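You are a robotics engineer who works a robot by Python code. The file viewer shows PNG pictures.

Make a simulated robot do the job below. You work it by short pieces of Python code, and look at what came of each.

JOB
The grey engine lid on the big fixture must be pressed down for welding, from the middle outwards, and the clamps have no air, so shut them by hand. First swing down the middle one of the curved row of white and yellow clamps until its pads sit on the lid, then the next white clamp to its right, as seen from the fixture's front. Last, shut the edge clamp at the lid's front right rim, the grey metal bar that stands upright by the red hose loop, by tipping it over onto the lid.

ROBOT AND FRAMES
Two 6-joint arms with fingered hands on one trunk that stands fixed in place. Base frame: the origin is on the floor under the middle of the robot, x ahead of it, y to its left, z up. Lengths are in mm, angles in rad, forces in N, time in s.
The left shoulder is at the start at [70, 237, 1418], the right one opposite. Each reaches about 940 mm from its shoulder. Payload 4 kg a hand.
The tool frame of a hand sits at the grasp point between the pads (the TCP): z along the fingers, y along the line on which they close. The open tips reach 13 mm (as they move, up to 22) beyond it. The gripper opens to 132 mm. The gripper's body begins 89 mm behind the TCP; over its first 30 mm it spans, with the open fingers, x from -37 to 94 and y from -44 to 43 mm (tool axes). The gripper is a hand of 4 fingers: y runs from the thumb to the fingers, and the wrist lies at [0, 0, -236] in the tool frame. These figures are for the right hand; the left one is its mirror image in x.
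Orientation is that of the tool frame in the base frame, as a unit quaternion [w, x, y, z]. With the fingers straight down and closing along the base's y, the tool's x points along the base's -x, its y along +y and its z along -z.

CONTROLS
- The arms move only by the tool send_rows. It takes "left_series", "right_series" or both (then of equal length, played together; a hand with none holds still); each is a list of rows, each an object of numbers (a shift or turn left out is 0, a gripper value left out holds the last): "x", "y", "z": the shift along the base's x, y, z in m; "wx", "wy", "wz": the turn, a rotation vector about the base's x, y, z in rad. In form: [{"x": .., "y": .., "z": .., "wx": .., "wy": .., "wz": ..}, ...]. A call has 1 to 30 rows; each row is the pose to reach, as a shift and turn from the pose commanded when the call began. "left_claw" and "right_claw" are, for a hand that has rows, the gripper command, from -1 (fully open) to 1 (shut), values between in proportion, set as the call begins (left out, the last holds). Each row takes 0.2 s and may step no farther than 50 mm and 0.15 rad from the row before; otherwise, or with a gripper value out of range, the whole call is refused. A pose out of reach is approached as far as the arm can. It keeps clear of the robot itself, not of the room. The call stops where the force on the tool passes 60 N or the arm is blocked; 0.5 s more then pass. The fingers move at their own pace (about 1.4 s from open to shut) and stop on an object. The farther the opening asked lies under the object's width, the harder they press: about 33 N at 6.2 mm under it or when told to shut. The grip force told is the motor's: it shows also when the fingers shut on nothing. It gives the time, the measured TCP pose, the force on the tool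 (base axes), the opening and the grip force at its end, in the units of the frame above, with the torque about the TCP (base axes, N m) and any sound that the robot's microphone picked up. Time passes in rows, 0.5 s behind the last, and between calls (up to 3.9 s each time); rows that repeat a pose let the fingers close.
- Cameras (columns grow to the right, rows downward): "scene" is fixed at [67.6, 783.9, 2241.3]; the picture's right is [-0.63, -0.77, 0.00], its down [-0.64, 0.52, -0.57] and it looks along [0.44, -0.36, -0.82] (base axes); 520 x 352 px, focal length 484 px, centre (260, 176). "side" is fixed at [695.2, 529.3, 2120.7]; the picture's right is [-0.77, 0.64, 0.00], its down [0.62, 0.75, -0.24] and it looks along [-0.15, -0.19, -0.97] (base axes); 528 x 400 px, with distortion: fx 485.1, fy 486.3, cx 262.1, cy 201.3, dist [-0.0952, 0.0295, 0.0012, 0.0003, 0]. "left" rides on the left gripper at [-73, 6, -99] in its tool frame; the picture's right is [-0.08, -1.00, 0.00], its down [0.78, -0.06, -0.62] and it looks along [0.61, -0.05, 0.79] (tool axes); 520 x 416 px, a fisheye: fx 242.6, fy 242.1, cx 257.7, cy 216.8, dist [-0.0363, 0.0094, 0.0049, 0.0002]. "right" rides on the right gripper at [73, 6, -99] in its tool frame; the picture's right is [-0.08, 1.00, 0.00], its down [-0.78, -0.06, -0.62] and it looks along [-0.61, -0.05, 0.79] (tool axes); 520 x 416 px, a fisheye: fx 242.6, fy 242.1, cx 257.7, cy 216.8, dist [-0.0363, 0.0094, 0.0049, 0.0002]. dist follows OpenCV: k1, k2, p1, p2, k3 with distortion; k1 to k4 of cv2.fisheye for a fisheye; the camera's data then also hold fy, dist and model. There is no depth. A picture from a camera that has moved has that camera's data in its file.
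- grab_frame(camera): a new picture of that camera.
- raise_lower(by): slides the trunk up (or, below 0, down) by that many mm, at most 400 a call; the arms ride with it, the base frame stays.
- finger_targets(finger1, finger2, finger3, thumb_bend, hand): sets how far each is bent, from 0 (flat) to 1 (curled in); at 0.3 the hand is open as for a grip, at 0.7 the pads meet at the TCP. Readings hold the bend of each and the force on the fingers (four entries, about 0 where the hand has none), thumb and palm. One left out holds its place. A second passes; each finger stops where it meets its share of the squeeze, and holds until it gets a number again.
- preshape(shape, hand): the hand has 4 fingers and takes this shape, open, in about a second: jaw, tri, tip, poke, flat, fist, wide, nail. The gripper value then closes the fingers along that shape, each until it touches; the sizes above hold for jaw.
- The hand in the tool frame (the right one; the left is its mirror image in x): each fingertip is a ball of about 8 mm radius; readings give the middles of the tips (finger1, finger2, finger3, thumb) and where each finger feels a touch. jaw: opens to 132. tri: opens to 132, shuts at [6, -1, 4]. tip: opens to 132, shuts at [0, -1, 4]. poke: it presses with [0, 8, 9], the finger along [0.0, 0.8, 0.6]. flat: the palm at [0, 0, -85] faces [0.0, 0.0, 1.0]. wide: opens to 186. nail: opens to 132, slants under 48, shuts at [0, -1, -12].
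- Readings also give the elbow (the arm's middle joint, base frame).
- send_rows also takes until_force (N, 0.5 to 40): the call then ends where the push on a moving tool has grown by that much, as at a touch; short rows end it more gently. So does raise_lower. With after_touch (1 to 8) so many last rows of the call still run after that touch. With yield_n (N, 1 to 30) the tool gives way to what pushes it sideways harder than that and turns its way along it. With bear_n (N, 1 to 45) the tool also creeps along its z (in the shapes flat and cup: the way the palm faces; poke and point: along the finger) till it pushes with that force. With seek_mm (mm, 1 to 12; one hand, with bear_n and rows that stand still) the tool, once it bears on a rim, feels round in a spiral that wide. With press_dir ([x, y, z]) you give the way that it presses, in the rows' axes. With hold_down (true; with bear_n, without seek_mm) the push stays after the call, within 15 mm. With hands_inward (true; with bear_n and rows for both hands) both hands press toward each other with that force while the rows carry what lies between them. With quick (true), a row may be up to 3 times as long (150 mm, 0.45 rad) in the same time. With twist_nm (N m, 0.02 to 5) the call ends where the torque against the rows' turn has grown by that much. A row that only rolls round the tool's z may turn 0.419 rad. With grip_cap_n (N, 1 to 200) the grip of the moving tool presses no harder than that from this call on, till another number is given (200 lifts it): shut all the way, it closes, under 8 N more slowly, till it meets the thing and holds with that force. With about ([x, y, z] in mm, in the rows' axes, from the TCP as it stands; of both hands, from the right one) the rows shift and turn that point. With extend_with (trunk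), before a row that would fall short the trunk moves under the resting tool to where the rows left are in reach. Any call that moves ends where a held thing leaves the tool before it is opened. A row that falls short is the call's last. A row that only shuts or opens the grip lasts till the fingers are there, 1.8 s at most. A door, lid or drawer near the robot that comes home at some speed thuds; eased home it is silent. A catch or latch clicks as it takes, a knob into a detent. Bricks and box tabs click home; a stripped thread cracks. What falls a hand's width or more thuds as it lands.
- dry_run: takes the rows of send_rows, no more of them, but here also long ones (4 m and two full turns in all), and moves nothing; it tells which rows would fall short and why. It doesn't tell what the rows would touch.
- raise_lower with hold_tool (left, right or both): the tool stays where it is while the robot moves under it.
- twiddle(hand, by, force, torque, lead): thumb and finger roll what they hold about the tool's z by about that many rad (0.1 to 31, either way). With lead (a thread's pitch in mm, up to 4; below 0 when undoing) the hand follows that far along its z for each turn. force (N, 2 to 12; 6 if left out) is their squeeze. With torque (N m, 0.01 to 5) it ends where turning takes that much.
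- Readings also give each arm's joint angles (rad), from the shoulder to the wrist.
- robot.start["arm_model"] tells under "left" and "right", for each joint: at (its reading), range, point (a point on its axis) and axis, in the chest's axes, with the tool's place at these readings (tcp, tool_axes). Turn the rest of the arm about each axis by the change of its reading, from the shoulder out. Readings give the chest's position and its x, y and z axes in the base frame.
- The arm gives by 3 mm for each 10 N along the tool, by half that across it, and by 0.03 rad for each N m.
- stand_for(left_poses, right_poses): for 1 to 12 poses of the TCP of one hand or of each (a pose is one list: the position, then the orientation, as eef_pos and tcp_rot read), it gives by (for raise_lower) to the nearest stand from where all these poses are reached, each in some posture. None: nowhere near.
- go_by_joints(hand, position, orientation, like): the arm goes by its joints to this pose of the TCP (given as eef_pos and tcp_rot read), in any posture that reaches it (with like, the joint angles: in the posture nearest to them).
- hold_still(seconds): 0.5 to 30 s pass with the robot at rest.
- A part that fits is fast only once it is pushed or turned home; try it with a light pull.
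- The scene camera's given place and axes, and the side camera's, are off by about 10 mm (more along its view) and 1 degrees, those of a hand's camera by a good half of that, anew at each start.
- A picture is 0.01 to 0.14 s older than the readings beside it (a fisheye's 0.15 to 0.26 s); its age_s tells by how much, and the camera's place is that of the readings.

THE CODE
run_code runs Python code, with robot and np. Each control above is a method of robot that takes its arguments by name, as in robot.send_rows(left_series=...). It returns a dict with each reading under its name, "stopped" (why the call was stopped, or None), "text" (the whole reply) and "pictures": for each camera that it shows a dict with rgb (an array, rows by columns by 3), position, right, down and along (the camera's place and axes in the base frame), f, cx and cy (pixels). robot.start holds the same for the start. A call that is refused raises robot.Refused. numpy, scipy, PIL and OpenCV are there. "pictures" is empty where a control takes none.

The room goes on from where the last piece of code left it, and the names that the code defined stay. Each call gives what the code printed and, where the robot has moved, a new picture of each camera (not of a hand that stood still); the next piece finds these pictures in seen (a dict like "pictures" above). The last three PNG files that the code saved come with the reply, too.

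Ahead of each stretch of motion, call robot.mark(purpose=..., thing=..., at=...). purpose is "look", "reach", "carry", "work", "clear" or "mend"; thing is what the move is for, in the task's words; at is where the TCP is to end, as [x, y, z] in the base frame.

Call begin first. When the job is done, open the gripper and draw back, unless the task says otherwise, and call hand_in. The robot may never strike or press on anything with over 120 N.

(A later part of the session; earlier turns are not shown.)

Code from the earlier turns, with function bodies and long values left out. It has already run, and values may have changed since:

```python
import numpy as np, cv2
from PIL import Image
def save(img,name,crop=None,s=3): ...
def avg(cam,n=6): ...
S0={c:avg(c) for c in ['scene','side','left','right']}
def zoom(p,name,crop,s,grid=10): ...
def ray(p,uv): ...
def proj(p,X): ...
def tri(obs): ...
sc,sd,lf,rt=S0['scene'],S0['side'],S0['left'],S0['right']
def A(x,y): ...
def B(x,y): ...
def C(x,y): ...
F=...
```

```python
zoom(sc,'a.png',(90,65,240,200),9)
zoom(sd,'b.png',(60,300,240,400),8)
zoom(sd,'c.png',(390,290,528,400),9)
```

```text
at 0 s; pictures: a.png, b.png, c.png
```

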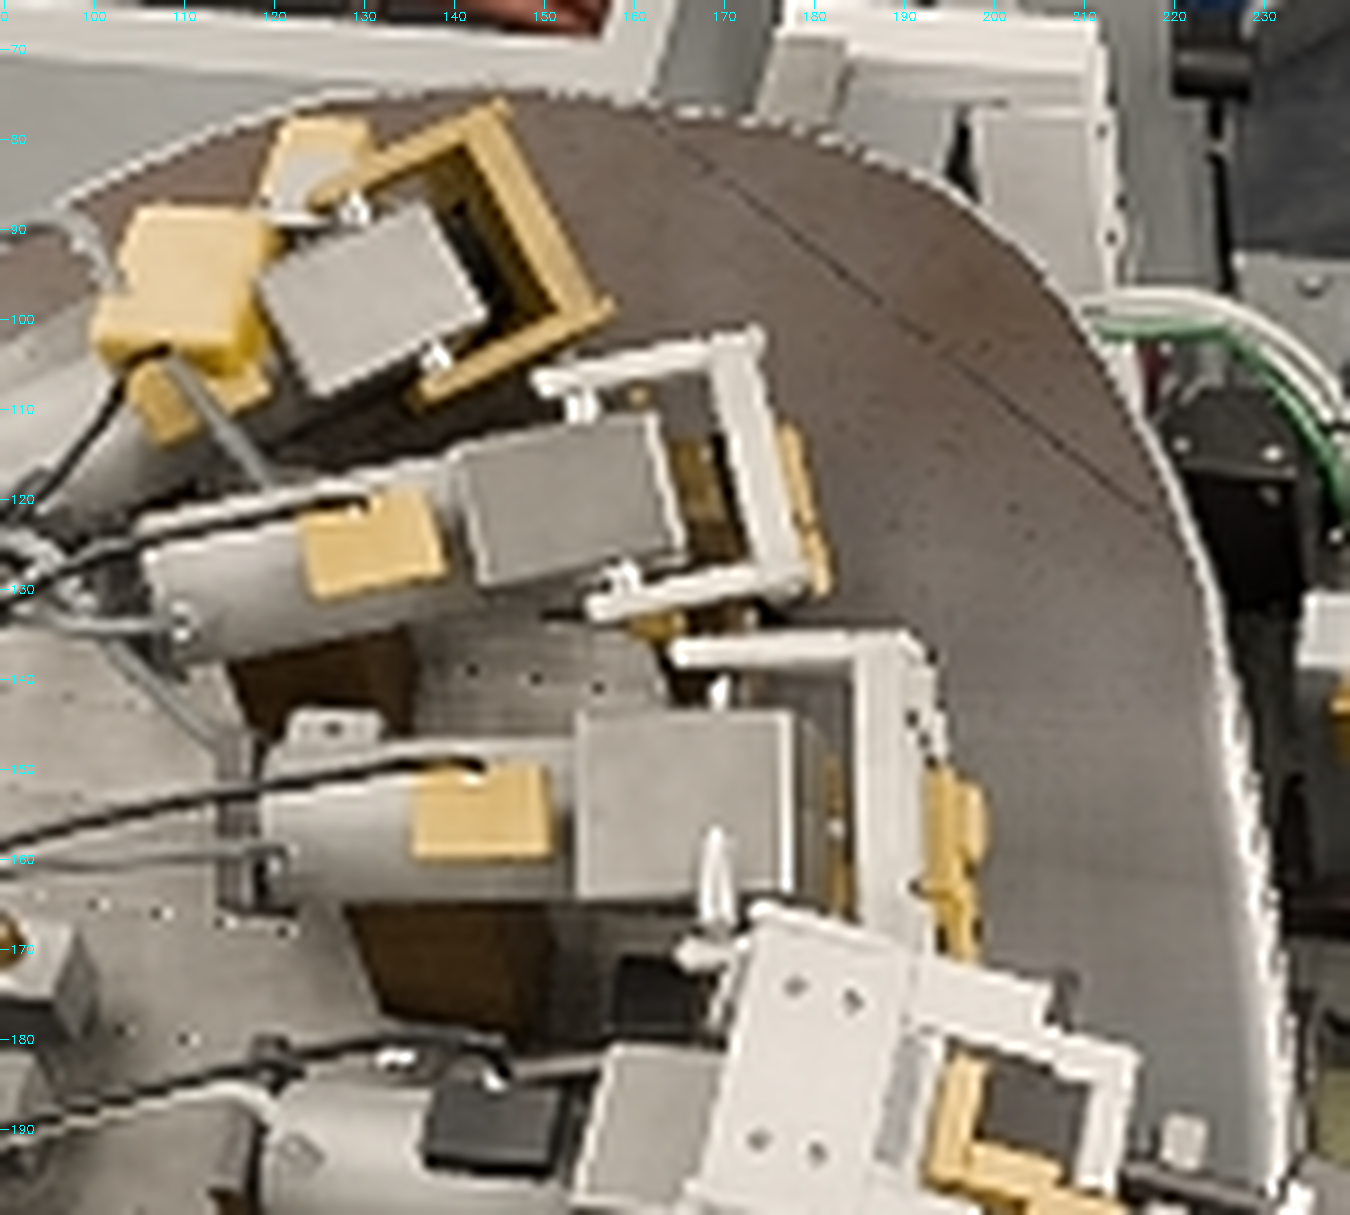

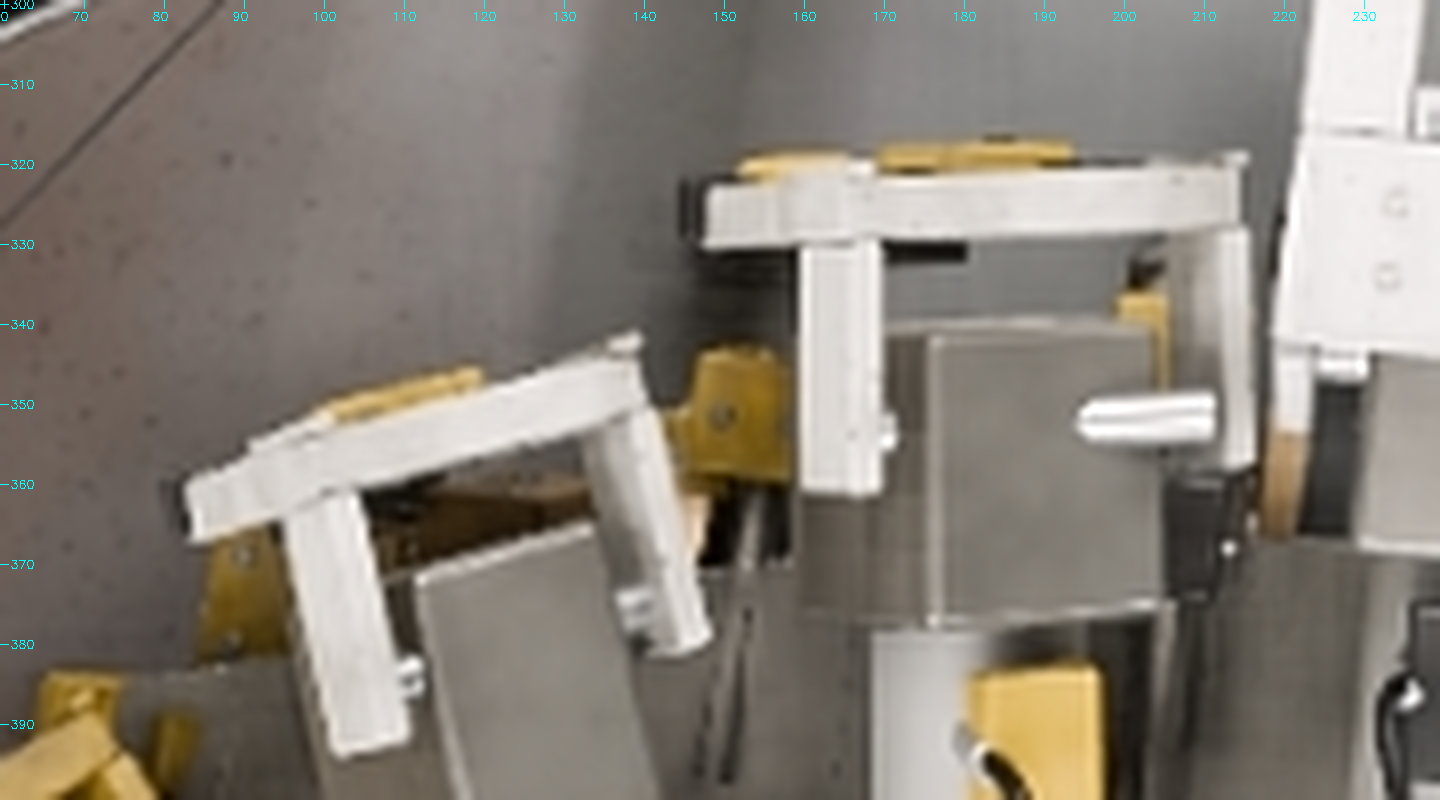

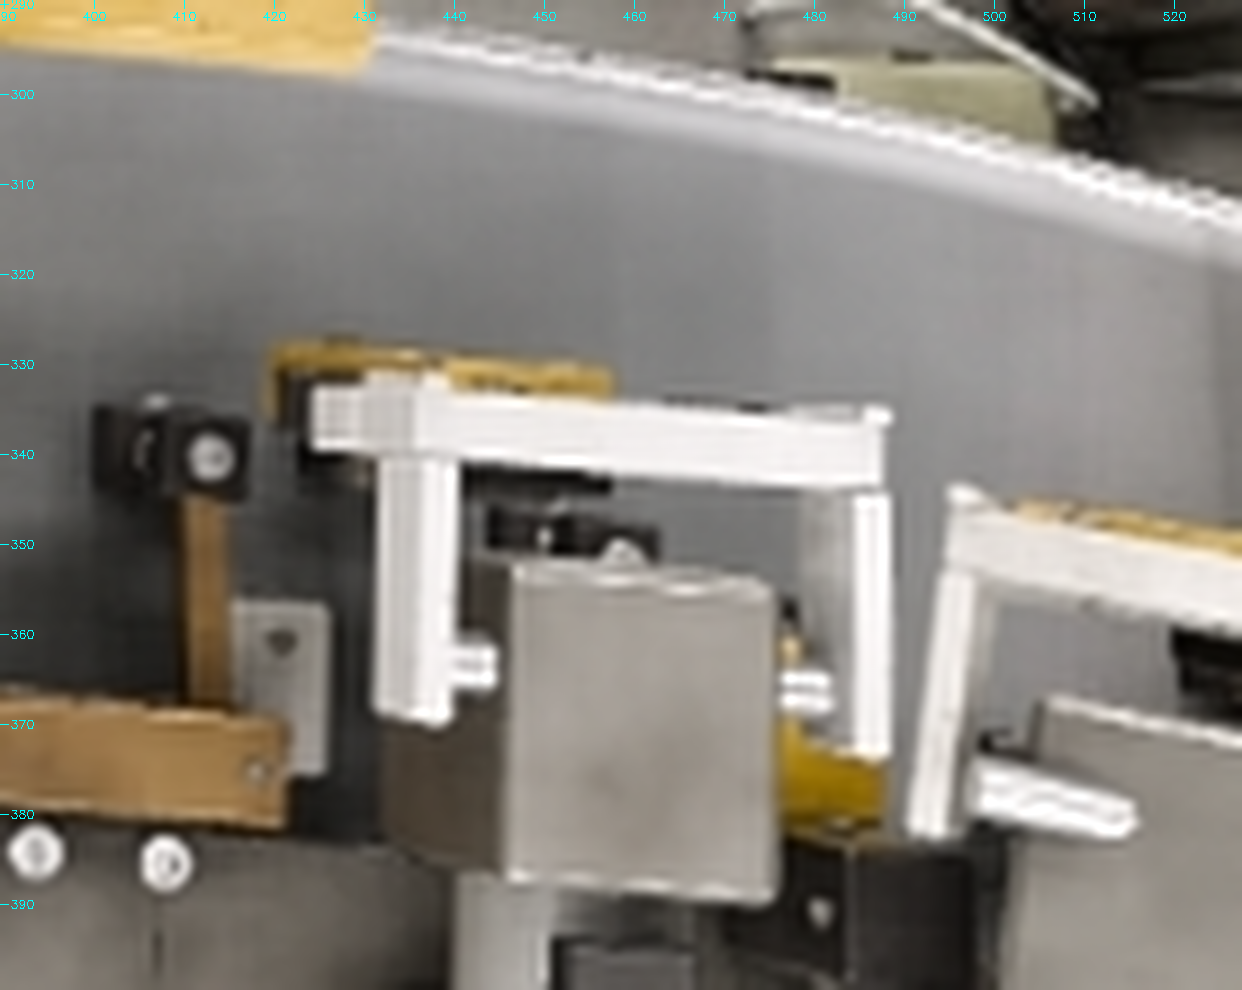

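```python
from scipy.spatial.transform import Rotation as Rot
def q2R(q): return Rot.from_quat([q[1],q[2],q[3],q[0]]).as_matrix()
def R2q(R):
    q=Rot.from_matrix(R).as_quat(); return [q[3],q[0],q[1],q[2]]
st=robot.start
def tips(r,h): return np.array(r[h+'_eef_pos'])+np.array(r[h+'_fingertips'])@q2R(r[h+'_tcp_rot']).T
def over(p,name,crop,s,pts,grid=10,lines=None):
    im=zoom(p,name,crop,s,grid)
    f=lambda uv:(int(round((uv[0]+.5-crop[0])*s)),int(round((uv[1]+.5-crop[1])*s)))
    if len(pts):
      for i,uv in enumerate(proj(p,pts)):
        cv2.circle(im,f(uv),3,(255,0,0),-1); cv2.putText(im,str(i),(f(uv)[0]+4,f(uv)[1]-4),0,0.45,(255,0,255),1)
    for L in lines or []:
        q=[f(uv) for uv in proj(p,L)]
        for a,b in zip(q[:-1],q[1:]): cv2.line(im,a,b,(0,255,0),1)
    Image.fromarray(im).save(name); return im
T=np.vstack([tips(st,'left'),tips(st,'right')])
a=over(sc,'a.png',(255,170,335,260),8,T); b=over(sc,'a.png',(335,30,415,120),8,T)
Image.fromarray(np.hstack([a,b])).save('a.png')
a=over(sd,'b.png',(320,85,430,195),7,T); b=over(sd,'b.png',(0,0,110,110),7,T)
Image.fromarray(np.hstack([a,b])).save('b.png')
```

```text
at 0 s; pictures: a.png, b.png
```

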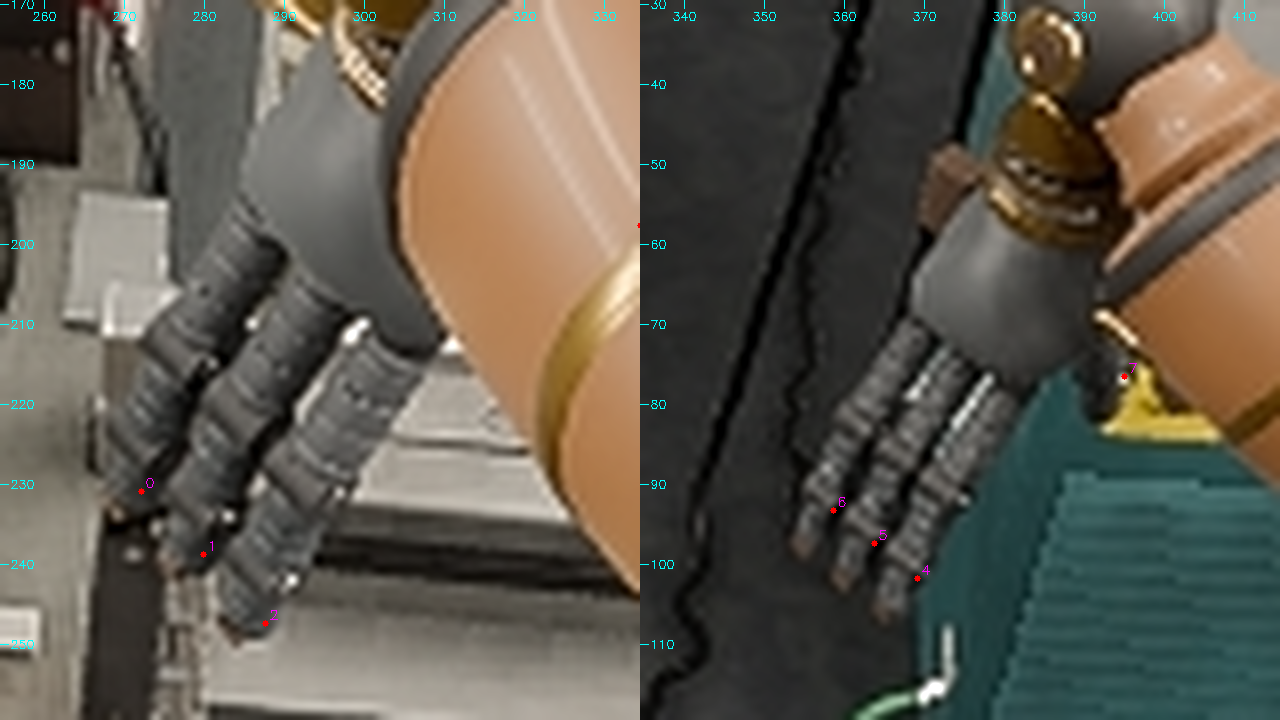

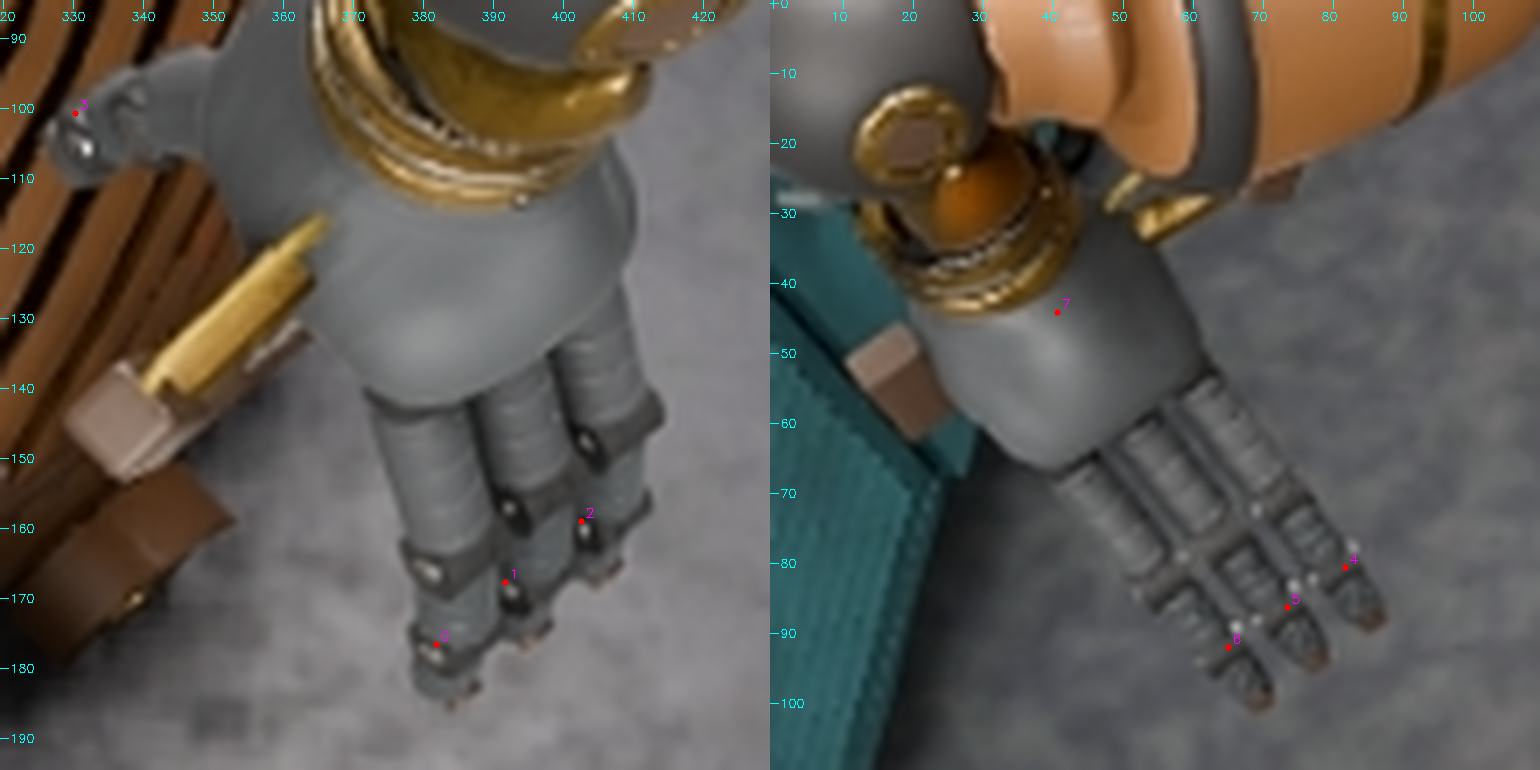

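```python
from scipy.optimize import least_squares
def Z(x0,y0,s): return lambda x,y:(x0+x/s-.5,y0+y/s-.5)
z1=Z(255,170,8);z2=Z(335,30,8);z3=Z(320,85,7);z4=Z(0,0,7)
known=[('scene',T[0],z1(122,498)),('scene',T[1],z1(186,556)),('scene',T[2],z1(247,620)),
('scene',T[6],z2(163,540)),('scene',T[5],z2(205,573)),('scene',T[4],z2(247,606)),
('side',T[0],z3(445,682)),('side',T[1],z3(522,622)),('side',T[2],z3(597,560)),
('side',T[6],z4(485,690)),('side',T[5],z4(540,648)),('side',T[4],z4(595,610))]
E1=Z(205,95,10);E2=Z(50,180,9);E3=Z(360,60,4);N1=Z(90,65,9);N2=Z(60,300,8);N3=Z(390,290,9)
G={}
for k,(a,b,c) in F.items():
    if k in('M scr1','bolt1','bolt2','ypadR outer far','M box back R'): continue
    G[k]={'scene':a,'side':b}
    if c is not None: G[k]['left']=c
G['N1 box back L']={'scene':N1(577,897),'side':N2(1165,603)}
G['N1 box back R']={'scene':N1(578,712),'side':N2(933,625)}
G['N1 box front R']={'scene':N1(787,712),'side':N2(935,340)}
G['N2 box front R']={'scene':N1(652,412),'side':N2(420,578)}
G['N2 box front L']={'scene':N1(682,548),'side':N2(590,528)}
G['seam']={'scene':N1(1160,518),'side':E2(410,1005)}
G['hose end']={'scene':A(990,457),'side':(610/3-.5,130+388/3-.5),'left':C(626,703),'right':E3(542,287)}
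G['plate corner']={'scene':E1(884,262),'side':(137/3-.5,130+231/3-.5)}
G['plate hole']={'scene':E1(680,345),'side':E2(150,481)}
cams0={'scene':sc,'side':sd,'left':lf,'right':rt}
def adj(p,x):
    q=dict(p); R=Rot.from_rotvec(x[3:6]).as_matrix()
    q['position']=p['position']+x[:3]
    for k in('right','down','along'): q[k]=R@p[k]
    return q
names=list(G)
X0=np.array([tri([(cams0[c],uv) for c,uv in G[k].items()])[0] for k in names])
cn=list(cams0)
def res(x):
    cs={c:adj(cams0[c],x[6*i:6*i+6]) for i,c in enumerate(cn)}
    X=x[24:].reshape(-1,3); r=[]
    for i,c in enumerate(cn):
        s=1 if i<2 else .55
        r+=list(x[6*i:6*i+3]/(8*s))+list(x[6*i+3:6*i+6]/(0.012*s))
    for c,P_,uv in known: r+=list((proj(cs[c],P_)[0]-uv)/0.8)
    for k,P_ in zip(names,X):
        for c,uv in G[k].items(): r+=list((proj(cs[c],P_)[0]-uv)/0.5)
    return np.array(r)
sol=least_squares(res,np.r_[np.zeros(24),X0.ravel()],loss='soft_l1',x_scale=np.r_[np.tile([1,1,1,.001,.001,.001],4),np.ones(X0.size)])
print(np.round(sol.x[:24].reshape(4,6),4))
CX={c:sol.x[6*i:6*i+6] for i,c in enumerate(cn)}
cs={c:adj(cams0[c],CX[c]) for c in cn}
s2=np.sqrt(.5)
U=np.array([s2,-s2,0]);V=np.array([s2,s2,0]);W=np.array([0,0,1.])
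FR=np.stack([U,V,W],1)
def tof(X): return np.array(X)@FR
def tob(f): return np.array(f,float)@FR.T
for k,P_ in zip(names,sol.x[24:].reshape(-1,3)):
    print(f'{k:18s}',np.round(tof(P_)),[np.round(proj(cs[c],P_)[0]-uv,1).tolist() for c,uv in G[k].items()])
for c,P_,uv in known: print(c,np.round(proj(cs[c],P_)[0]-uv,1))
```

```text
[[-6.17850e+00  1.07713e+01  2.94744e+01 -6.90000e-03  9.00000e-03
   4.20000e-03]
 [-1.38110e+00 -1.72750e+00  2.58720e+00 -1.00000e-02  1.00000e-03
  -7.00000e-04]
 [-2.70982e+01  2.23219e+01  4.08766e+01 -1.34600e-01 -5.17000e-02
  -2.99000e-02]
 [-1.66760e+00 -1.76950e+00 -3.38940e+00 -6.20000e-03  1.90000e-03
   1.60000e-03]]
M yscrew           [ -17.  782. 1201.] [[-0.3, -2.1], [-0.3, 0.1], [0.0, 2.7]]
M white tip        [ -52.  734. 1164.] [[-0.1, -0.3], [-0.5, 0.1], [-0.1, 1.4]]
M scr2             [ -28.  856. 1211.] [[0.1, -0.0], [0.0, 0.1]]
M scrA             [ -28.  871. 1217.] [[0.1, -0.0], [0.0, 0.0]]
M scrB             [ -79.  855. 1211.] [[0.0, -0.0], [0.0, 0.0]]
M scrC             [ -79.  871. 1216.] [[0.1, -0.0], [0.0, 0.1]]
R yscrew           [ 114.  792. 1205.] [[-0.1, 0.0], [-0.0, -0.0]]
R white tip        [ 150.  734. 1175.] [[-0.0, 0.0], [-0.0, -0.0]]
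R scr              [ 173.  882. 1230.] [[0.0, -0.0], [0.0, 0.0]]
R scr2             [ 173.  866. 1225.] [[-0.1, 0.0], [-0.0, -0.1]]
R scr3             [ 122.  866. 1224.] [[0.1, -0.0], [0.0, 0.1]]
R scr4             [ 122.  882. 1228.] [[0.1, -0.0], [0.0, 0.1]]
pin                [-121.  935. 1127.] [[0.0, -0.0], [0.0, 0.0]]
b3                 [-129.  955. 1074.] [[0.0, -0.0], [0.0, 0.0]]
b4                 [-158.  955. 1074.] [[0.0, -0.0], [0.0, 0.0]]
b5                 [-188.  955. 1075.] [[-0.0, 0.0], [-0.0, -0.0]]
b6                 [  91.  955. 1074.] [[0.0, -0.0], [0.0, 0.0]]
b7                 [  61.  956. 1074.] [[0.1, -0.0], [0.0, 0.1]]
ypadL outer far    [-196.  778. 1181.] [[0.3, 0.1], [0.2, -0.0], [-0.1, -0.4]]
ypadL outer near   [-193.  748. 1176.] [[0.4, 0.1], [-1.1, 0.3], [-0.3, 0.3]]
ypadL inner near   [ -93.  749. 1178.] [[-0.1, -0.2], [0.4, 0.1], [0.3, -0.0]]
ypadL inner far    [ -93.  780. 1185.] [[-0.3, -0.1], [0.9, -0.1], [0.4, -0.1]]
ypadR outer near   [  85.  749. 1176.] [[-0.2, 0.1], [-0.1, -0.2]]
gpadL outer near   [-186.  708. 1162.] [[0.2, 0.3], [-0.5, -0.2], [-0.5, -0.1]]
gpadL inner near   [-104.  709. 1159.] [[0.0, 0.3], [0.0, -0.4], [-0.1, -0.4]]
gpadR outer near   [  81.  710. 1163.] [[-0.1, 0.0], [-0.0, -0.1]]
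M box back L       [ -81.  932. 1173.] [[-0.0, 0.0], [-0.0, -0.0]]
R box back L       [ 121.  943. 1186.] [[-0.2, 0.0], [-0.0, -0.1]]
R box back R       [ 175.  944. 1185.] [[-0.5, 0.1], [-0.1, -0.3]]
N1 box back L      [ 217.  960. 1202.] [[0.5, -0.1], [0.1, 0.2]]
N1 box back R      [ 265.  967. 1231.] [[0.1, -0.0], [0.0, 0.0]]
N1 box front R     [ 273.  906. 1229.] [[-0.4, 0.1], [-0.1, -0.2]]
N2 box front R     [ 378.  968. 1240.] [[-0.2, 0.0], [-0.0, -0.1]]
N2 box front L     [ 349.  957. 1209.] [[-0.0, 0.0], [-0.0, -0.0]]
seam               [ 487.  828. 1083.] [[1.2, -0.2], [0.1, 0.4]]
hose end           [295. 705. 838.] [[0.1, 0.2], [1.3, 0.3], [154.2, -156.9], [-0.1, -0.1]]
plate corner       [791. 591. 771.] [[-0.0, 0.0], [-0.0, -0.0]]
plate hole         [687. 670. 830.] [[-0.8, 0.2], [-0.1, -0.4]]
scene [ 0.3 -0.3]
scene [-0.3  0.2]
scene [-0.5  0.6]
scene [ 0.6 -0.2]
scene [ 0.4 -0.2]
scene [ 0.3 -0. ]
side [1.  0.2]
side [-0.1 -0.1]
side [-0.  0.]
side [-0.6 -0.1]
side [-0.2  0.3]
side [ 0.2 -0.1]
at 0 s; pictures: none, as the robot has not moved
```

```python
del G['hose end']['left']
G['bolt2']={'scene':A(405,1018),'side':B(1281,694)}
G['bolt1']={'scene':A(547,563),'side':B(739,695)}
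for k in ('N1 box back L','N2 box front L','bolt1','bolt2'): del G[k]
def bundle():
    global names,X0,sol,CX,cs
    names=list(G)
    X0=np.array([tri([(cams0[c],uv) for c,uv in G[k].items()])[0] for k in names])
    sol=least_squares(res,np.r_[np.zeros(24),X0.ravel()],loss='soft_l1',x_scale=np.r_[np.tile([1,1,1,.001,.001,.001],4),np.ones(X0.size)])
    print(np.round(sol.x[:24].reshape(4,6),4).tolist())
    CX={c:sol.x[6*i:6*i+6] for i,c in enumerate(cn)}
    cs={c:adj(cams0[c],CX[c]) for c in cn}
    for k,P_ in zip(names,sol.x[24:].reshape(-1,3)):
        print(f'{k:18s}',np.round(tof(P_)),[np.round(proj(cs[c],P_)[0]-uv,1).tolist() for c,uv in G[k].items()])
bundle()
def t2(name,**o):
    X,e=tri([(cs[c],uv) for c,uv in o.items()]); print(f'{name:22s}',np.round(tof(X)),[x.tolist() for x in e]); return tof(X)
t2('M sideplate L back top',scene=A(270,935),side=B(1050,822))
t2('M sideplate L front',scene=A(357,955),side=B(1100,790))
t2('M plate back L',scene=A(305,872),side=B(1108,760))
t2('M plate back R',scene=A(365,603),side=B(788,740))
t2('M plate front L',scene=A(447,905),side=B(1108,603))
t2('M plate front R',scene=A(500,640),side=B(786,582))
t2('R sideplate L back',scene=A(362,408),side=B(420,802))
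t2('R plate back L',scene=A(400,335),side=B(450,738))
t2('R plate back R',scene=A(450,108),side=B(118,712))
t2('R plate front L',scene=A(530,365),side=B(462,575))
t2('R plate front R',scene=A(572,147),side=B(135,548))
t2('R tip near L',scene=A(925,405),side=B(394,142))
t2('R tip near R',scene=A(945,322),side=B(280,133))
t2('R tip far L',scene=A(858,388),side=B(392,205))
t2('M tip near L',scene=A(848,917),side=B(998,205),left=C(725,307))
t2('M tip near R',scene=A(862,815),side=B(886,197),left=C(812,207))
t2('M tip far L',scene=A(780,897),side=B(997,275),left=C(665,265))
t2('R small padL',scene=A(765,362),side=B(367,315))
t2('R small padR',scene=A(780,291),side=B(275,302))
t2('N1 pin L end',scene=N1(716,832),side=N2(1078,420))
t2('N1 side R back',scene=N1(675,652),side=N2(840,492))
t2('N1 side L back',scene=N1(680,955),side=N2(1240,466))
t2('N2 pin R',scene=N1(580,405),side=N2(410,678))
t2('N2 pin L',scene=N1(620,580),side=N2(636,608))
t2('E white plate top back',scene=E1(420,462),side=E2(680,668))
t2('E white plate top front',scene=E1(638,480),side=E2(722,398))
t2('E fork L end',scene=E1(512,652),side=E2(915,565))
t2('E fork R end',scene=E1(525,585),side=E2(820,556))
t2('E bar top',scene=E1(648,352),side=E2(750,300))
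t2('E bar front',scene=E1(820,560),side=E2(850,172))
t2('hose top',scene=E1(505,255),side=E2(285,590))
```

```text
[[-12.0535, 9.8712, 25.753, -0.005, 0.0006, 0.0013], [-3.4486, -4.2823, 4.8286, -0.0073, -0.0023, -0.0032], [-1.6671, -9.7377, -2.0996, -0.0039, 0.0035, -0.0024], [0.3537, -1.0739, -1.4954, -0.0027, -0.0, -0.0006]]
M yscrew           [ -17.  783. 1195.] [[0.1, -0.2], [-0.5, 0.2], [-0.1, 0.4]]
M white tip        [ -52.  735. 1168.] [[-0.1, -0.2], [0.0, 0.1], [0.1, 0.2]]
M scr2             [ -27.  856. 1214.] [[0.1, -0.0], [0.0, 0.1]]
M scrA             [ -27.  872. 1219.] [[0.0, -0.0], [0.0, 0.0]]
M scrB             [ -78.  856. 1214.] [[0.0, -0.0], [0.0, 0.0]]
M scrC             [ -78.  872. 1218.] [[0.1, -0.0], [0.0, 0.1]]
R yscrew           [ 114.  793. 1208.] [[-0.1, 0.0], [-0.0, -0.0]]
R white tip        [ 150.  735. 1177.] [[0.0, -0.0], [0.0, 0.0]]
R scr              [ 174.  882. 1234.] [[0.0, -0.0], [0.0, 0.0]]
R scr2             [ 174.  866. 1228.] [[-0.1, 0.0], [-0.0, -0.1]]
R scr3             [ 122.  866. 1227.] [[0.1, -0.0], [0.0, 0.1]]
R scr4             [ 122.  882. 1231.] [[0.1, -0.0], [0.0, 0.1]]
pin                [-120.  937. 1131.] [[-0.0, 0.0], [-0.0, -0.0]]
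b3                 [-127.  957. 1079.] [[-0.0, 0.0], [-0.0, -0.0]]
b4                 [-157.  957. 1079.] [[0.0, -0.0], [0.0, 0.0]]
b5                 [-187.  957. 1079.] [[-0.0, 0.0], [-0.0, -0.0]]
b6                 [  92.  956. 1079.] [[0.1, -0.0], [0.0, 0.0]]
b7                 [  62.  957. 1080.] [[0.1, -0.0], [0.0, 0.1]]
ypadL outer far    [-195.  780. 1185.] [[0.2, 0.0], [0.8, -0.1], [-0.0, -0.7]]
ypadL outer near   [-193.  750. 1180.] [[0.2, 0.1], [-0.7, 0.5], [-0.1, 0.4]]
ypadL inner near   [ -92.  750. 1179.] [[0.1, 0.0], [0.3, -0.0], [0.0, -0.2]]
ypadL inner far    [ -93.  781. 1185.] [[0.0, 0.2], [0.6, -0.3], [0.0, -1.2]]
ypadR outer near   [  85.  750. 1179.] [[-0.2, 0.1], [-0.0, -0.1]]
gpadL outer near   [-185.  711. 1165.] [[-0.1, 0.0], [-0.4, 0.1], [0.0, 0.4]]
gpadL inner near   [-104.  711. 1163.] [[-0.2, -0.1], [0.1, -0.1], [0.1, -0.0]]
gpadR outer near   [  82.  711. 1165.] [[-0.1, 0.0], [-0.0, -0.1]]
M box back L       [ -80.  933. 1177.] [[-0.0, 0.0], [-0.0, -0.0]]
R box back L       [ 122.  944. 1190.] [[-0.2, 0.0], [-0.0, -0.2]]
R box back R       [ 176.  945. 1189.] [[-0.5, 0.1], [-0.1, -0.3]]
N1 box back R      [ 266.  967. 1235.] [[0.0, -0.0], [0.0, 0.0]]
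N1 box front R     [ 273.  906. 1233.] [[-0.4, 0.1], [-0.1, -0.2]]
N2 box front R     [ 378.  968. 1246.] [[-0.2, 0.1], [-0.0, -0.1]]
seam               [ 486.  829. 1089.] [[1.2, -0.2], [0.1, 0.4]]
hose end           [298. 708. 844.] [[0.4, -0.4], [0.3, 0.3], [-0.1, -0.0]]
plate corner       [787. 594. 781.] [[-0.0, 0.0], [-0.0, -0.0]]
plate hole         [684. 672. 840.] [[-0.8, 0.2], [-0.1, -0.4]]
M sideplate L back top [ -98.  911. 1156.] [[0.1, -0.0], [0.0, 0.2]]
M sideplate L front    [-108.  889. 1163.] [[-4.7, 0.8], [-1.8, -5.8]]
M plate back L         [-100.  888. 1220.] [[-0.3, 0.0], [-0.1, -0.3]]
M plate back R         [  -3.  889. 1224.] [[-0.6, 0.1], [-0.2, -0.7]]
M plate front L        [-101.  841. 1207.] [[-0.1, 0.0], [-0.0, -0.1]]
M plate front R        [  -2.  844. 1204.] [[-0.1, 0.0], [-0.0, -0.1]]
R sideplate L back     [ 104.  921. 1172.] [[-0.1, 0.0], [-0.0, -0.1]]
R plate back L         [  99.  897. 1236.] [[-0.6, 0.1], [-0.2, -0.9]]
R plate back R         [ 197.  899. 1240.] [[-0.7, 0.1], [-0.3, -1.0]]
R plate front L        [  99.  850. 1223.] [[-0.3, 0.1], [-0.1, -0.4]]
R plate front R        [ 198.  853. 1220.] [[0.1, -0.0], [0.0, 0.1]]
R tip near L           [ 132.  712. 1164.] [[-0.2, 0.1], [-0.1, -0.2]]
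R tip near R           [ 171.  711. 1161.] [[-0.7, 0.2], [-0.3, -0.9]]
R tip far L            [ 130.  736. 1176.] [[0.2, -0.1], [0.1, 0.4]]
M tip near L           [ -71.  714. 1156.] [[-0.1, 0.1], [-0.2, -0.0], [-0.2, 0.2]]
M tip near R           [ -33.  714. 1156.] [[-0.1, 0.2], [-0.2, -0.3], [-0.3, -0.1]]
M tip far L            [ -70.  737. 1163.] [[0.1, 0.5], [-0.2, -0.6], [-0.6, -0.9]]
R small padL           [ 135.  772. 1181.] [[0.1, -0.0], [0.0, 0.1]]
R small padR           [ 165.  771. 1184.] [[-0.0, -0.0], [0.0, 0.0]]
N1 pin L end           [ 242.  922. 1213.] [[0.3, -0.1], [0.1, 0.4]]
N1 side R back         [ 289.  941. 1239.] [[0.2, -0.1], [0.1, 0.3]]
N1 side L back         [ 206.  929. 1198.] [[-0.1, 0.0], [-0.0, -0.1]]
N2 pin R               [ 376.  989. 1249.] [[0.1, -0.0], [0.1, 0.2]]
N2 pin L               [ 337.  974. 1212.] [[0.2, -0.0], [0.1, 0.3]]
E white plate top back [ 444.  738. 1057.] [[-0.1, 0.0], [-0.0, -0.1]]
E white plate top front [ 446.  668. 1055.] [[-0.3, 0.1], [-0.1, -0.4]]
E fork L end           [ 397.  703. 1023.] [[0.1, -0.1], [0.1, 0.2]]
E fork R end           [ 422.  702. 1025.] [[-0.2, 0.1], [-0.1, -0.2]]
E bar top              [ 411.  664. 1160.] [[-0.3, 0.1], [-0.1, -0.4]]
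E bar front            [ 422.  607. 1051.] [[-0.0, -0.0], [-0.0, 0.0]]
hose top               [ 561.  724. 1026.] [[-0.3, 0.1], [-0.2, -0.5]]
at 0 s; pictures: none, as the robot has not moved
```

```python
def onplane(p,uv,ax,val):
    o,d=ray(p,uv); o=tof(o); d=tof(d); return o+d*(val-o[ax])/d[ax]
for n,uv,zs in [('M pinR',B(815,748),(1165,1175)),('M pinL',B(1030,770),(1165,1175)),('R pinR',B(165,727),(1178,1188)),('R pinL',B(390,747),(1178,1188))]:
    print(n,[np.round(onplane(cs['side'],uv,2,z)) for z in zs])
# rim by curve matching
rim_sd=[B(20,303),B(150,305),B(440,317),B(1400,410),B(1490,422),E2(1200,877),E2(950,897),E2(700,920),E2(500,960),E2(280,1030)]
rim_sc=np.array([N1(1090,320),N1(1150,450),N1(1195,560),N1(1225,660),N1(1250,780),N1(1270,900),N1(1280,1050),A(850,350),A(850,480),A(842,600),A(828,750),A(805,950),A(770,1200),A(750,1320)])
from scipy.interpolate import interp1d
o=np.argsort(rim_sc[:,1]); fr=interp1d(rim_sc[o,1],rim_sc[o,0],fill_value='extrapolate')
for uv in rim_sd:
    zs=np.arange(900,1150,1.); Xs=np.array([onplane(cs['side'],uv,2,z) for z in zs]); q=proj(cs['scene'],tob(Xs)); i=np.argmin(abs(fr(q[:,1])-q[:,0])); print('rim',np.round(Xs[i]),np.round(q[i]))
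AM=st['arm_model']
def fk(h,q,chest=np.array([0.4,-0.2,1418.2])):
    m=AM[h]; R=np.eye(3); t=np.zeros(3); pts=[]
    for i in range(7):
        p=np.array(m['point'][i]); pts.append(R@p+t+chest)
        a=np.array(m['axis'][i]); 
        if np.linalg.norm(a)<.5: continue
        Ri=Rot.from_rotvec(a/np.linalg.norm(a)*(q[i]-m['at'][i])).as_matrix()
        t=R@(p-Ri@p)+t; R=R@Ri
    return R@np.array(m['tcp'])+t+chest,R@np.array(m['tool_axes']).T,np.array(pts)
def ik(h,P_,R_,q0,chest=np.array([0.4,-0.2,1418.2])):
    idx=[0,1,3,4,5,6]; rg=np.array(AM[h]['range'])[idx]
    def f(x):
        q=np.zeros(7);q[idx]=x; p,R,_=fk(h,q,chest); return np.r_[(p-P_)/200,Rot.from_matrix(R@R_.T).as_rotvec()]
    s=least_squares(f,np.clip(np.array(q0)[idx],rg[:,0]+1e-4,rg[:,1]-1e-4),bounds=(rg[:,0],rg[:,1])); q=np.zeros(7);q[idx]=s.x; return q,np.linalg.norm(s.fun)
def Rt(pitch,yaw=0):
    p=np.radians(pitch); z=np.cos(p)*V-np.sin(p)*W; x=-U; R=np.stack([x,np.cross(z,x),z],1)
    return Rot.from_rotvec(W*np.radians(yaw)).as_matrix()@R
def arc(H,th,a,n):
    t=np.radians(th); return np.array([H[0],H[1]-a*np.cos(t)-n*np.sin(t),H[2]-a*np.sin(t)+n*np.cos(t)])
HM=np.array([-52,898,1170.]);HR=np.array([150,908,1184.])
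q=np.array(st['left_joint angles'])
for H in (HM,HR):
  for th,pi in [(5,70),(19,65),(40,52),(65,38),(90,25)]:
    P_=arc(H,th,95,70); q,e=ik('left',tob(P_),Rt(pi),q); print(th,np.round(P_),np.round(q,2),round(e,3),'elbow',np.round(tof(fk('left',q)[2][3])))
```

```text
M pinR [array([ -20.,  894., 1165.]), array([ -18.,  894., 1175.])]
M pinL [array([ -89.,  895., 1165.]), array([ -87.,  895., 1175.])]
R pinR [array([ 186.,  906., 1178.]), array([ 186.,  906., 1188.])]
R pinL [array([ 115.,  905., 1178.]), array([ 115.,  905., 1188.])]
rim [ 270.  765. 1019.] [231. 192.]
rim [ 221.  760. 1007.] [231. 208.]
rim [110. 751. 983.] [229. 244.]
rim [-277.  751.  953.] [209. 387.]
rim [-316.  752.  947.] [206. 404.]
rim [319. 771. 992.] [232. 183.]
rim [383. 783. 993.] [231. 166.]
rim [ 427.  800. 1064.] [226. 142.]
rim [ 466.  815. 1091.] [223. 127.]
rim [559. 835. 980.] [223. 127.]
5 [ -52.  797. 1231.] [-0.29  2.02  0.    1.72 -1.49  1.03 -2.08] 0.0 elbow [-295.  497. 1558.]
19 [ -52.  785. 1205.] [-0.22  1.85  0.    1.84 -1.78  1.1  -1.92] 0.0 elbow [-324.  497. 1510.]
40 [ -52.  780. 1163.] [-0.2   1.57  0.    2.   -2.32  1.23 -1.74] 0.024 elbow [-349.  492. 1412.]
65 [ -52.  794. 1113.] [-0.66  1.87  0.    2.01 -2.77  1.01 -1.06] 0.0 elbow [-297.  522. 1483.]
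90 [ -52.  828. 1075.] [-1.11  2.32  0.    1.83 -2.86  1.11 -0.42] 0.095 elbow [-138.  566. 1500.]
5 [ 150.  807. 1245.] [-0.65  2.57  0.    1.54 -0.79  0.58 -2.24] 0.224 elbow [-110.  500. 1640.]
19 [ 150.  795. 1219.] [-0.66  2.57  0.    1.66 -1.09  0.47 -1.94] 0.215 elbow [-109.  502. 1638.]
40 [ 150.  790. 1177.] [-0.73  2.57  0.    1.81 -2.05  0.44 -1.03] 0.225 elbow [ -98.  512. 1622.]
65 [ 150.  804. 1127.] [-0.9   2.57  0.    1.84 -2.71  0.65 -0.43] 0.272 elbow [ -76.  535. 1581.]
90 [ 150.  838. 1089.] [-1.04  2.57  0.    1.74 -2.86  0.77 -0.31] 0.354 elbow [ -61.  549. 1542.]
at 0 s; pictures: none, as the robot has not moved
```

```python
rng=np.random.default_rng(0)
def allik(h,P_,R_,n=25,chest=np.array([0.4,-0.2,1418.2])):
    rg=np.array(AM[h]['range']); out=[]
    for i in range(n):
        q,e=ik(h,P_,R_,rng.uniform(rg[:,0],rg[:,1]),chest)
        if e<2e-3 and not any(np.abs(q-o).max()<.05 for o in out): out.append(q)
    return out
for H in (HM,HR):
  for th,pi in [(5,70),(40,52),(90,25)]:
    P_=arc(H,th,95,70); print(th,np.round(P_))
    for q in allik('left',tob(P_),Rt(pi)): print('    ',np.round(q,2),'elbow',np.round(tof(fk('left',q)[2][3])))
for P_,pi in [((411,620,1140),25),((411,720,1160),55),((411,800,1100),75)]:
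    print(P_)
    for h in ('left','right'):
      for q in allik(h,tob(P_),Rt(pi),15): print('    ',h,np.round(q,2),'elbow',np.round(tof(fk(h,q)[2][3])))
```

```text
5 [ -52.  797. 1231.]
     [ 0.46  1.13  0.    1.72 -2.24  1.86 -2.32] elbow [-278.  514. 1294.]
     [ 0.46  1.13  0.    1.72  0.91 -1.86  0.82] elbow [-278.  514. 1294.]
     [-0.29  2.02  0.    1.72 -1.49  1.03 -2.08] elbow [-295.  497. 1558.]
     [-0.29  2.01  0.    1.72  1.65 -1.03  1.06] elbow [-295.  497. 1558.]
40 [ -52.  780. 1163.]
90 [ -52.  828. 1075.]
     [-0.19  0.93  0.    1.85 -0.18 -1.06  1.33] elbow [-328.  412. 1201.]
5 [ 150.  807. 1245.]
40 [ 150.  790. 1177.]
     [ 0.6   0.34  0.    1.71 -0.12 -1.79  0.61] elbow [ -48.  454. 1157.]
90 [ 150.  838. 1089.]
     [ 0.34  0.26  0.    1.57 -0.55 -1.09  0.85] elbow [ -79.  384. 1102.]
     [ 0.34  0.26  0.    1.57  2.59  1.09 -2.29] elbow [ -79.  384. 1102.]
(411, 620, 1140)
(411, 720, 1160)
     left [ 0.98 -0.2   0.    0.98 -0.59 -1.56  0.81] elbow [ 151.  385. 1250.]
     left [ 0.98 -0.2   0.    0.98  2.55  1.56 -2.33] elbow [ 151.  386. 1250.]
(411, 800, 1100)
at 0 s; pictures: none, as the robot has not moved
```

```python
def iku(P_,R_,q0,dz=0,h='left'):
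    idx=[0,1,3,4,5,6]; chest=np.array([0.4,-0.2,1418.2+dz])
    def f(x):
        q=np.zeros(7);q[idx]=x; p,R,_=fk(h,q,chest); return np.r_[(p-P_)/200,Rot.from_matrix(R@R_.T).as_rotvec()]
    s=least_squares(f,np.array(q0)[idx],method='lm'); q=np.zeros(7);q[idx]=s.x; return q,np.linalg.norm(s.fun)
def show(P_,R_,q,dz=0,tag=''):
    q2,e=iku(tob(P_),R_,q,dz); print(tag,np.round(P_),np.round(q2,2),round(e,3),'elbow',np.round(tof(fk('left',q2,np.array([0.4,-0.2,1418.2+dz]))[2][3]))); return q2 if e<1e-3 else q
for yaw in (0,10,20):
  print('yaw',yaw); q=np.array([0.46,1.0,0,1.72,0.6,-1.7,0.82])
  for th,pi,n in [(5,48,130),(19,48,70),(40,42,70),(65,33,70),(90,25,70)]:
    q=show(arc(HM,th,95,n),Rt(pi,yaw),q,tag=str((th,pi)))
for yaw in (0,-15):
  print('R yaw',yaw); q=np.array([0.6,.34,0,1.72,-0.1,-1.7,0.6])
  for th,pi,n in [(5,48,130),(19,48,70),(40,42,70),(65,33,70),(90,25,70)]:
    q=show(arc(HR,th,95,n),Rt(pi,yaw),q,tag=str((th,pi)))
for yaw in (0,-15,-30):
  print('E yaw',yaw); q=np.array([0.9,-.2,0,1.0,-0.5,-1.5,0.8])
  for P_,pi in [((411,600,1140),25),((411,640,1140),25),((411,720,1160),38),((411,800,1100),50)]:
    q=show(P_,Rt(pi,yaw),q,tag=str(pi))
```

```text
yaw 0
(5, 48) [ -52.  792. 1291.] [ 0.14  1.57  0.    2.    0.95 -1.47  1.22] 0.035 elbow [-349.  492. 1423.]
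(19, 48) [ -52.  785. 1205.] [-0.11  1.57  0.    2.02  0.81 -1.32  1.39] 0.05 elbow [-349.  492. 1415.]
(40, 42) [ -52.  780. 1163.] [-0.29  1.57  0.    2.08  0.55 -1.24  1.59] 0.041 elbow [-350.  491. 1409.]
(65, 33) [ -52.  794. 1113.] [-0.29  1.22  0.    2.03  0.14 -1.21  1.47] 0.0 elbow [-359.  452. 1292.]
(90, 25) [ -52.  828. 1075.] [-0.19  0.93  0.    1.85 -0.18 -1.06  1.33] 0.0 elbow [-328.  412. 1201.]
yaw 10
(5, 48) [ -52.  792. 1291.] [ 0.37  1.21  0.    2.    0.65 -1.82  1.13] 0.0 elbow [-302.  507. 1313.]
(19, 48) [ -52.  785. 1205.] [ 0.1   1.26  0.    2.02  0.61 -1.63  1.29] 0.0 elbow [-329.  488. 1312.]
(40, 42) [ -52.  780. 1163.] [-0.03  1.18  0.    2.06  0.38 -1.56  1.36] 0.0 elbow [-333.  470. 1281.]
(65, 33) [ -52.  794. 1113.] [-0.09  0.94  0.    1.99 -0.   -1.44  1.29] 0.0 elbow [-314.  430. 1206.]
(90, 25) [ -52.  828. 1075.] [-0.06  0.76  0.    1.82 -0.29 -1.23  1.26] 0.0 elbow [-281.  402. 1157.]
yaw 20
(5, 48) [ -52.  792. 1291.] [ 0.51  0.97  0.    1.95  0.36 -2.04  1.05] 0.0 elbow [-238.  515. 1258.]
(19, 48) [ -52.  785. 1205.] [ 0.27  0.99  0.    1.97  0.36 -1.88  1.2 ] 0.0 elbow [-272.  487. 1238.]
(40, 42) [ -52.  780. 1163.] [ 0.14  0.92  0.    2.01  0.16 -1.78  1.24] 0.0 elbow [-277.  461. 1207.]
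(65, 33) [ -52.  794. 1113.] [ 0.05  0.75  0.    1.93 -0.17 -1.59  1.21] 0.0 elbow [-259.  421. 1159.]
(90, 25) [ -52.  828. 1075.] [ 0.06  0.62  0.    1.75 -0.43 -1.37  1.24] 0.0 elbow [-231.  399. 1130.]
R yaw 0
(5, 48) [ 150.  802. 1305.] [ 0.84  0.33  0.    1.7  -0.18 -1.94  0.48] 0.0 elbow [  -8.  493. 1216.]
(19, 48) [ 150.  795. 1219.] [ 0.65  0.33  0.    1.74 -0.17 -1.81  0.57] 0.0 elbow [ -38.  462. 1168.]
(40, 42) [ 150.  790. 1177.] [ 0.5   0.3   0.    1.79 -0.26 -1.65  0.62] 0.0 elbow [ -55.  427. 1134.]
(65, 33) [ 150.  804. 1127.] [ 0.37  0.26  0.    1.74 -0.4  -1.36  0.71] 0.0 elbow [ -73.  392. 1108.]
(90, 25) [ 150.  838. 1089.] [ 0.34  0.26  0.    1.57 -0.55 -1.09  0.85] 0.0 elbow [ -79.  384. 1102.]
R yaw -15
(5, 48) [ 150.  802. 1305.] [ 0.79  0.47  0.    1.77  0.13 -1.89  0.39] 0.0 elbow [ -56.  507. 1216.]
(19, 48) [ 150.  795. 1219.] [ 0.59  0.47  0.    1.8   0.13 -1.73  0.46] 0.0 elbow [ -89.  476. 1170.]
(40, 42) [ 150.  790. 1177.] [ 0.43  0.46  0.    1.86  0.05 -1.55  0.51] 0.0 elbow [-115.  443. 1139.]
(65, 33) [ 150.  804. 1127.] [ 0.28  0.43  0.    1.82 -0.08 -1.24  0.58] 0.0 elbow [-137.  408. 1115.]
(90, 25) [ 150.  838. 1089.] [ 0.24  0.41  0.    1.66 -0.22 -0.94  0.68] 0.0 elbow [-141.  395. 1107.]
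E yaw 0
25 [ 411  600 1140] [ 0.47 -0.59  0.    1.36 -1.44 -1.14  0.97] 0.0 elbow [ 138.  192. 1167.]
25 [ 411  640 1140] [ 0.55 -0.49  0.    1.3  -1.34 -1.16  0.97] 0.0 elbow [ 137.  233. 1165.]
38 [ 411  720 1160] [ 0.82 -0.28  0.    1.12 -0.9  -1.35  0.86] 0.0 elbow [ 146.  339. 1207.]
50 [ 411  800 1100] [ 1.15 -0.1   0.    0.45 -0.61 -1.18  0.98] 0.0 elbow [ 147.  430. 1301.]
E yaw -15
25 [ 411  600 1140] [ 0.34 -0.58  0.    1.59 -1.17 -0.93  0.61] 0.0 elbow [ 112.  170. 1146.]
25 [ 411  640 1140] [ 0.42 -0.46  0.    1.52 -1.06 -0.97  0.62] 0.0 elbow [ 109.  217. 1139.]
38 [ 411  720 1160] [ 0.71 -0.24  0.    1.33 -0.68 -1.27  0.54] 0.0 elbow [ 120.  335. 1176.]
50 [ 411  800 1100] [ 0.98 -0.06  0.    0.79 -0.42 -1.18  0.61] 0.0 elbow [ 120.  423. 1244.]
E yaw -30
25 [ 411  600 1140] [ 0.27 -0.5   0.    1.74 -0.73 -0.88  0.2 ] 0.0 elbow [  85.  177. 1124.]
25 [ 411  640 1140] [ 0.36 -0.37  0.    1.67 -0.64 -0.91  0.25] 0.0 elbow [  78.  227. 1117.]
38 [ 411  720 1160] [ 0.66 -0.15  0.    1.45 -0.38 -1.23  0.26] 0.0 elbow [  92.  348. 1157.]
50 [ 411  800 1100] [ 0.91 -0.    0.    0.93 -0.18 -1.16  0.28] 0.0 elbow [  96.  430. 1222.]
at 0 s; pictures: none, as the robot has not moved
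```

```python
q0=np.array(st['left_joint angles'])
hand_pts=np.array([[0,0,0],[23,82,13],[-23,82,13],[0,-85,13],[-94,0,-89],[37,44,-89],[37,-44,-89],[0,0,-236]])
for P_,pi,yw in [((-40,740,1310),44,14),((-40,700,1330),40,12)]:
    q1,e=iku(tob(P_),Rt(pi,yw),[0.4,1.1,0,2,0.6,-1.8,1.1]); print(np.round(q1,2),e)
    a,b=np.array(st['left_eef_pos']),tob(P_)
    for s in np.linspace(0,1,11):
        p,R,pts=fk('left',q0+(q1-q0)*s); hp=tof(p+hand_pts@R.T)
        t=np.clip((p-a)@(b-a)/((b-a)@(b-a)),0,1)
        print(round(s,1),np.round(tof(p)),'lowest',np.round(hp[np.argmin(hp[:,2])]),'dev',round(np.linalg.norm(p-a-t*(b-a))),'elbow',np.round(tof(pts[3])))
```

```text
[ 0.42  1.09  0.    2.17  0.49 -2.06  1.17] 1.167877766672529e-15
0.0 [ -14.  555. 1391.] lowest [ -89.  597. 1378.] dev 0 elbow [-317.  397. 1657.]
0.1 [  80.  553. 1401.] lowest [  13.  572. 1351.] dev 95 elbow [-335.  417. 1624.]
0.2 [ 154.  560. 1451.] lowest [ 112.  550. 1377.] dev 178 elbow [-348.  435. 1587.]
0.3 [ 191.  587. 1522.] lowest [ 183.  591. 1436.] dev 245 elbow [-356.  452. 1549.]
0.4 [ 189.  636. 1585.] lowest [ 217.  609. 1508.] dev 292 elbow [-359.  467. 1510.]
0.5 [ 154.  697. 1619.] lowest [  88.  698. 1508.] dev 317 elbow [-357.  480. 1470.]
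0.6 [ 103.  759. 1610.] lowest [  87.  705. 1493.] dev 310 elbow [-350.  491. 1429.]
0.7 [  50.  803. 1558.] lowest [  85.  711. 1474.] dev 266 elbow [-338.  499. 1390.]
0.8 [   7.  817. 1477.] lowest [ -25.  827. 1398.] dev 190 elbow [-321.  505. 1351.]
0.9 [ -22.  795. 1387.] lowest [ -31.  771. 1305.] dev 96 elbow [-300.  509. 1315.]
1.0 [ -40.  740. 1310.] lowest [ -28.  692. 1240.] dev 0 elbow [-275.  510. 1281.]
[ 0.39  1.19  0.    2.33  0.56 -2.09  1.28] 2.100108319445149e-15
0.0 [ -14.  555. 1391.] lowest [ -89.  597. 1378.] dev 0 elbow [-317.  397. 1657.]
0.1 [  81.  546. 1397.] lowest [  12.  565. 1348.] dev 95 elbow [-333.  416. 1627.]
0.2 [ 156.  546. 1443.] lowest [ 112.  533. 1369.] dev 177 elbow [-346.  433. 1594.]
0.3 [ 197.  565. 1509.] lowest [ 186.  565. 1423.] dev 241 elbow [-354.  448. 1559.]
0.4 [ 200.  606. 1569.] lowest [ 224.  574. 1493.] dev 283 elbow [-358.  463. 1523.]
0.5 [ 173.  661. 1603.] lowest [ 103.  661. 1494.] dev 302 elbow [-358.  475. 1486.]
0.6 [ 128.  717. 1597.] lowest [ 105.  660. 1483.] dev 295 elbow [-354.  486. 1449.]
0.7 [  77.  759. 1552.] lowest [ 104.  662. 1471.] dev 253 elbow [-346.  495. 1412.]
0.8 [  31.  771. 1480.] lowest [  -0.  784. 1400.] dev 180 elbow [-334.  501. 1376.]
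0.9 [  -7.  750. 1399.] lowest [ -18.  730. 1316.] dev 92 elbow [-317.  506. 1341.]
1.0 [ -40.  700. 1330.] lowest [ -31.  656. 1257.] dev 0 elbow [-298.  508. 1308.]
at 0 s; pictures: none, as the robot has not moved
```

```python
for P_,pi,yw in [((-40,760,1350),30,10),((-30,770,1340),34,10),((-20,760,1350),25,8),((-40,780,1330),36,11)]:
    q1,e=iku(tob(P_),Rt(pi,yw),[0.4,1.1,0,2,0.6,-1.8,1.1]); 
    a,b=np.array(st['left_eef_pos']),tob(P_); dv=[];lo=[]
    for s in np.linspace(0,1,21):
        p,R,pts=fk('left',q0+(q1-q0)*s); hp=tof(p+hand_pts@R.T)
        t=np.clip((p-a)@(b-a)/((b-a)@(b-a)),0,1); dv.append(np.linalg.norm(p-a-t*(b-a))); lo.append(hp[:,2].min())
    print(P_,np.round(q1,2),round(e,4),round(max(dv)),round(min(lo)))
```

```text
(-40, 760, 1350) [ 0.34  1.21  0.    2.23  0.37 -1.89  1.18] 0.0 298 1270
(-30, 770, 1340) [ 0.43  1.06  0.    2.16  0.31 -1.94  1.04] 0.0 310 1262
(-20, 760, 1350) [ 0.35  1.05  0.    2.26  0.16 -1.87  1.04] 0.0 293 1267
(-40, 780, 1330) [ 0.4   1.12  0.    2.12  0.38 -1.9   1.09] 0.0 311 1254
at 0 s; pictures: none, as the robot has not moved
```

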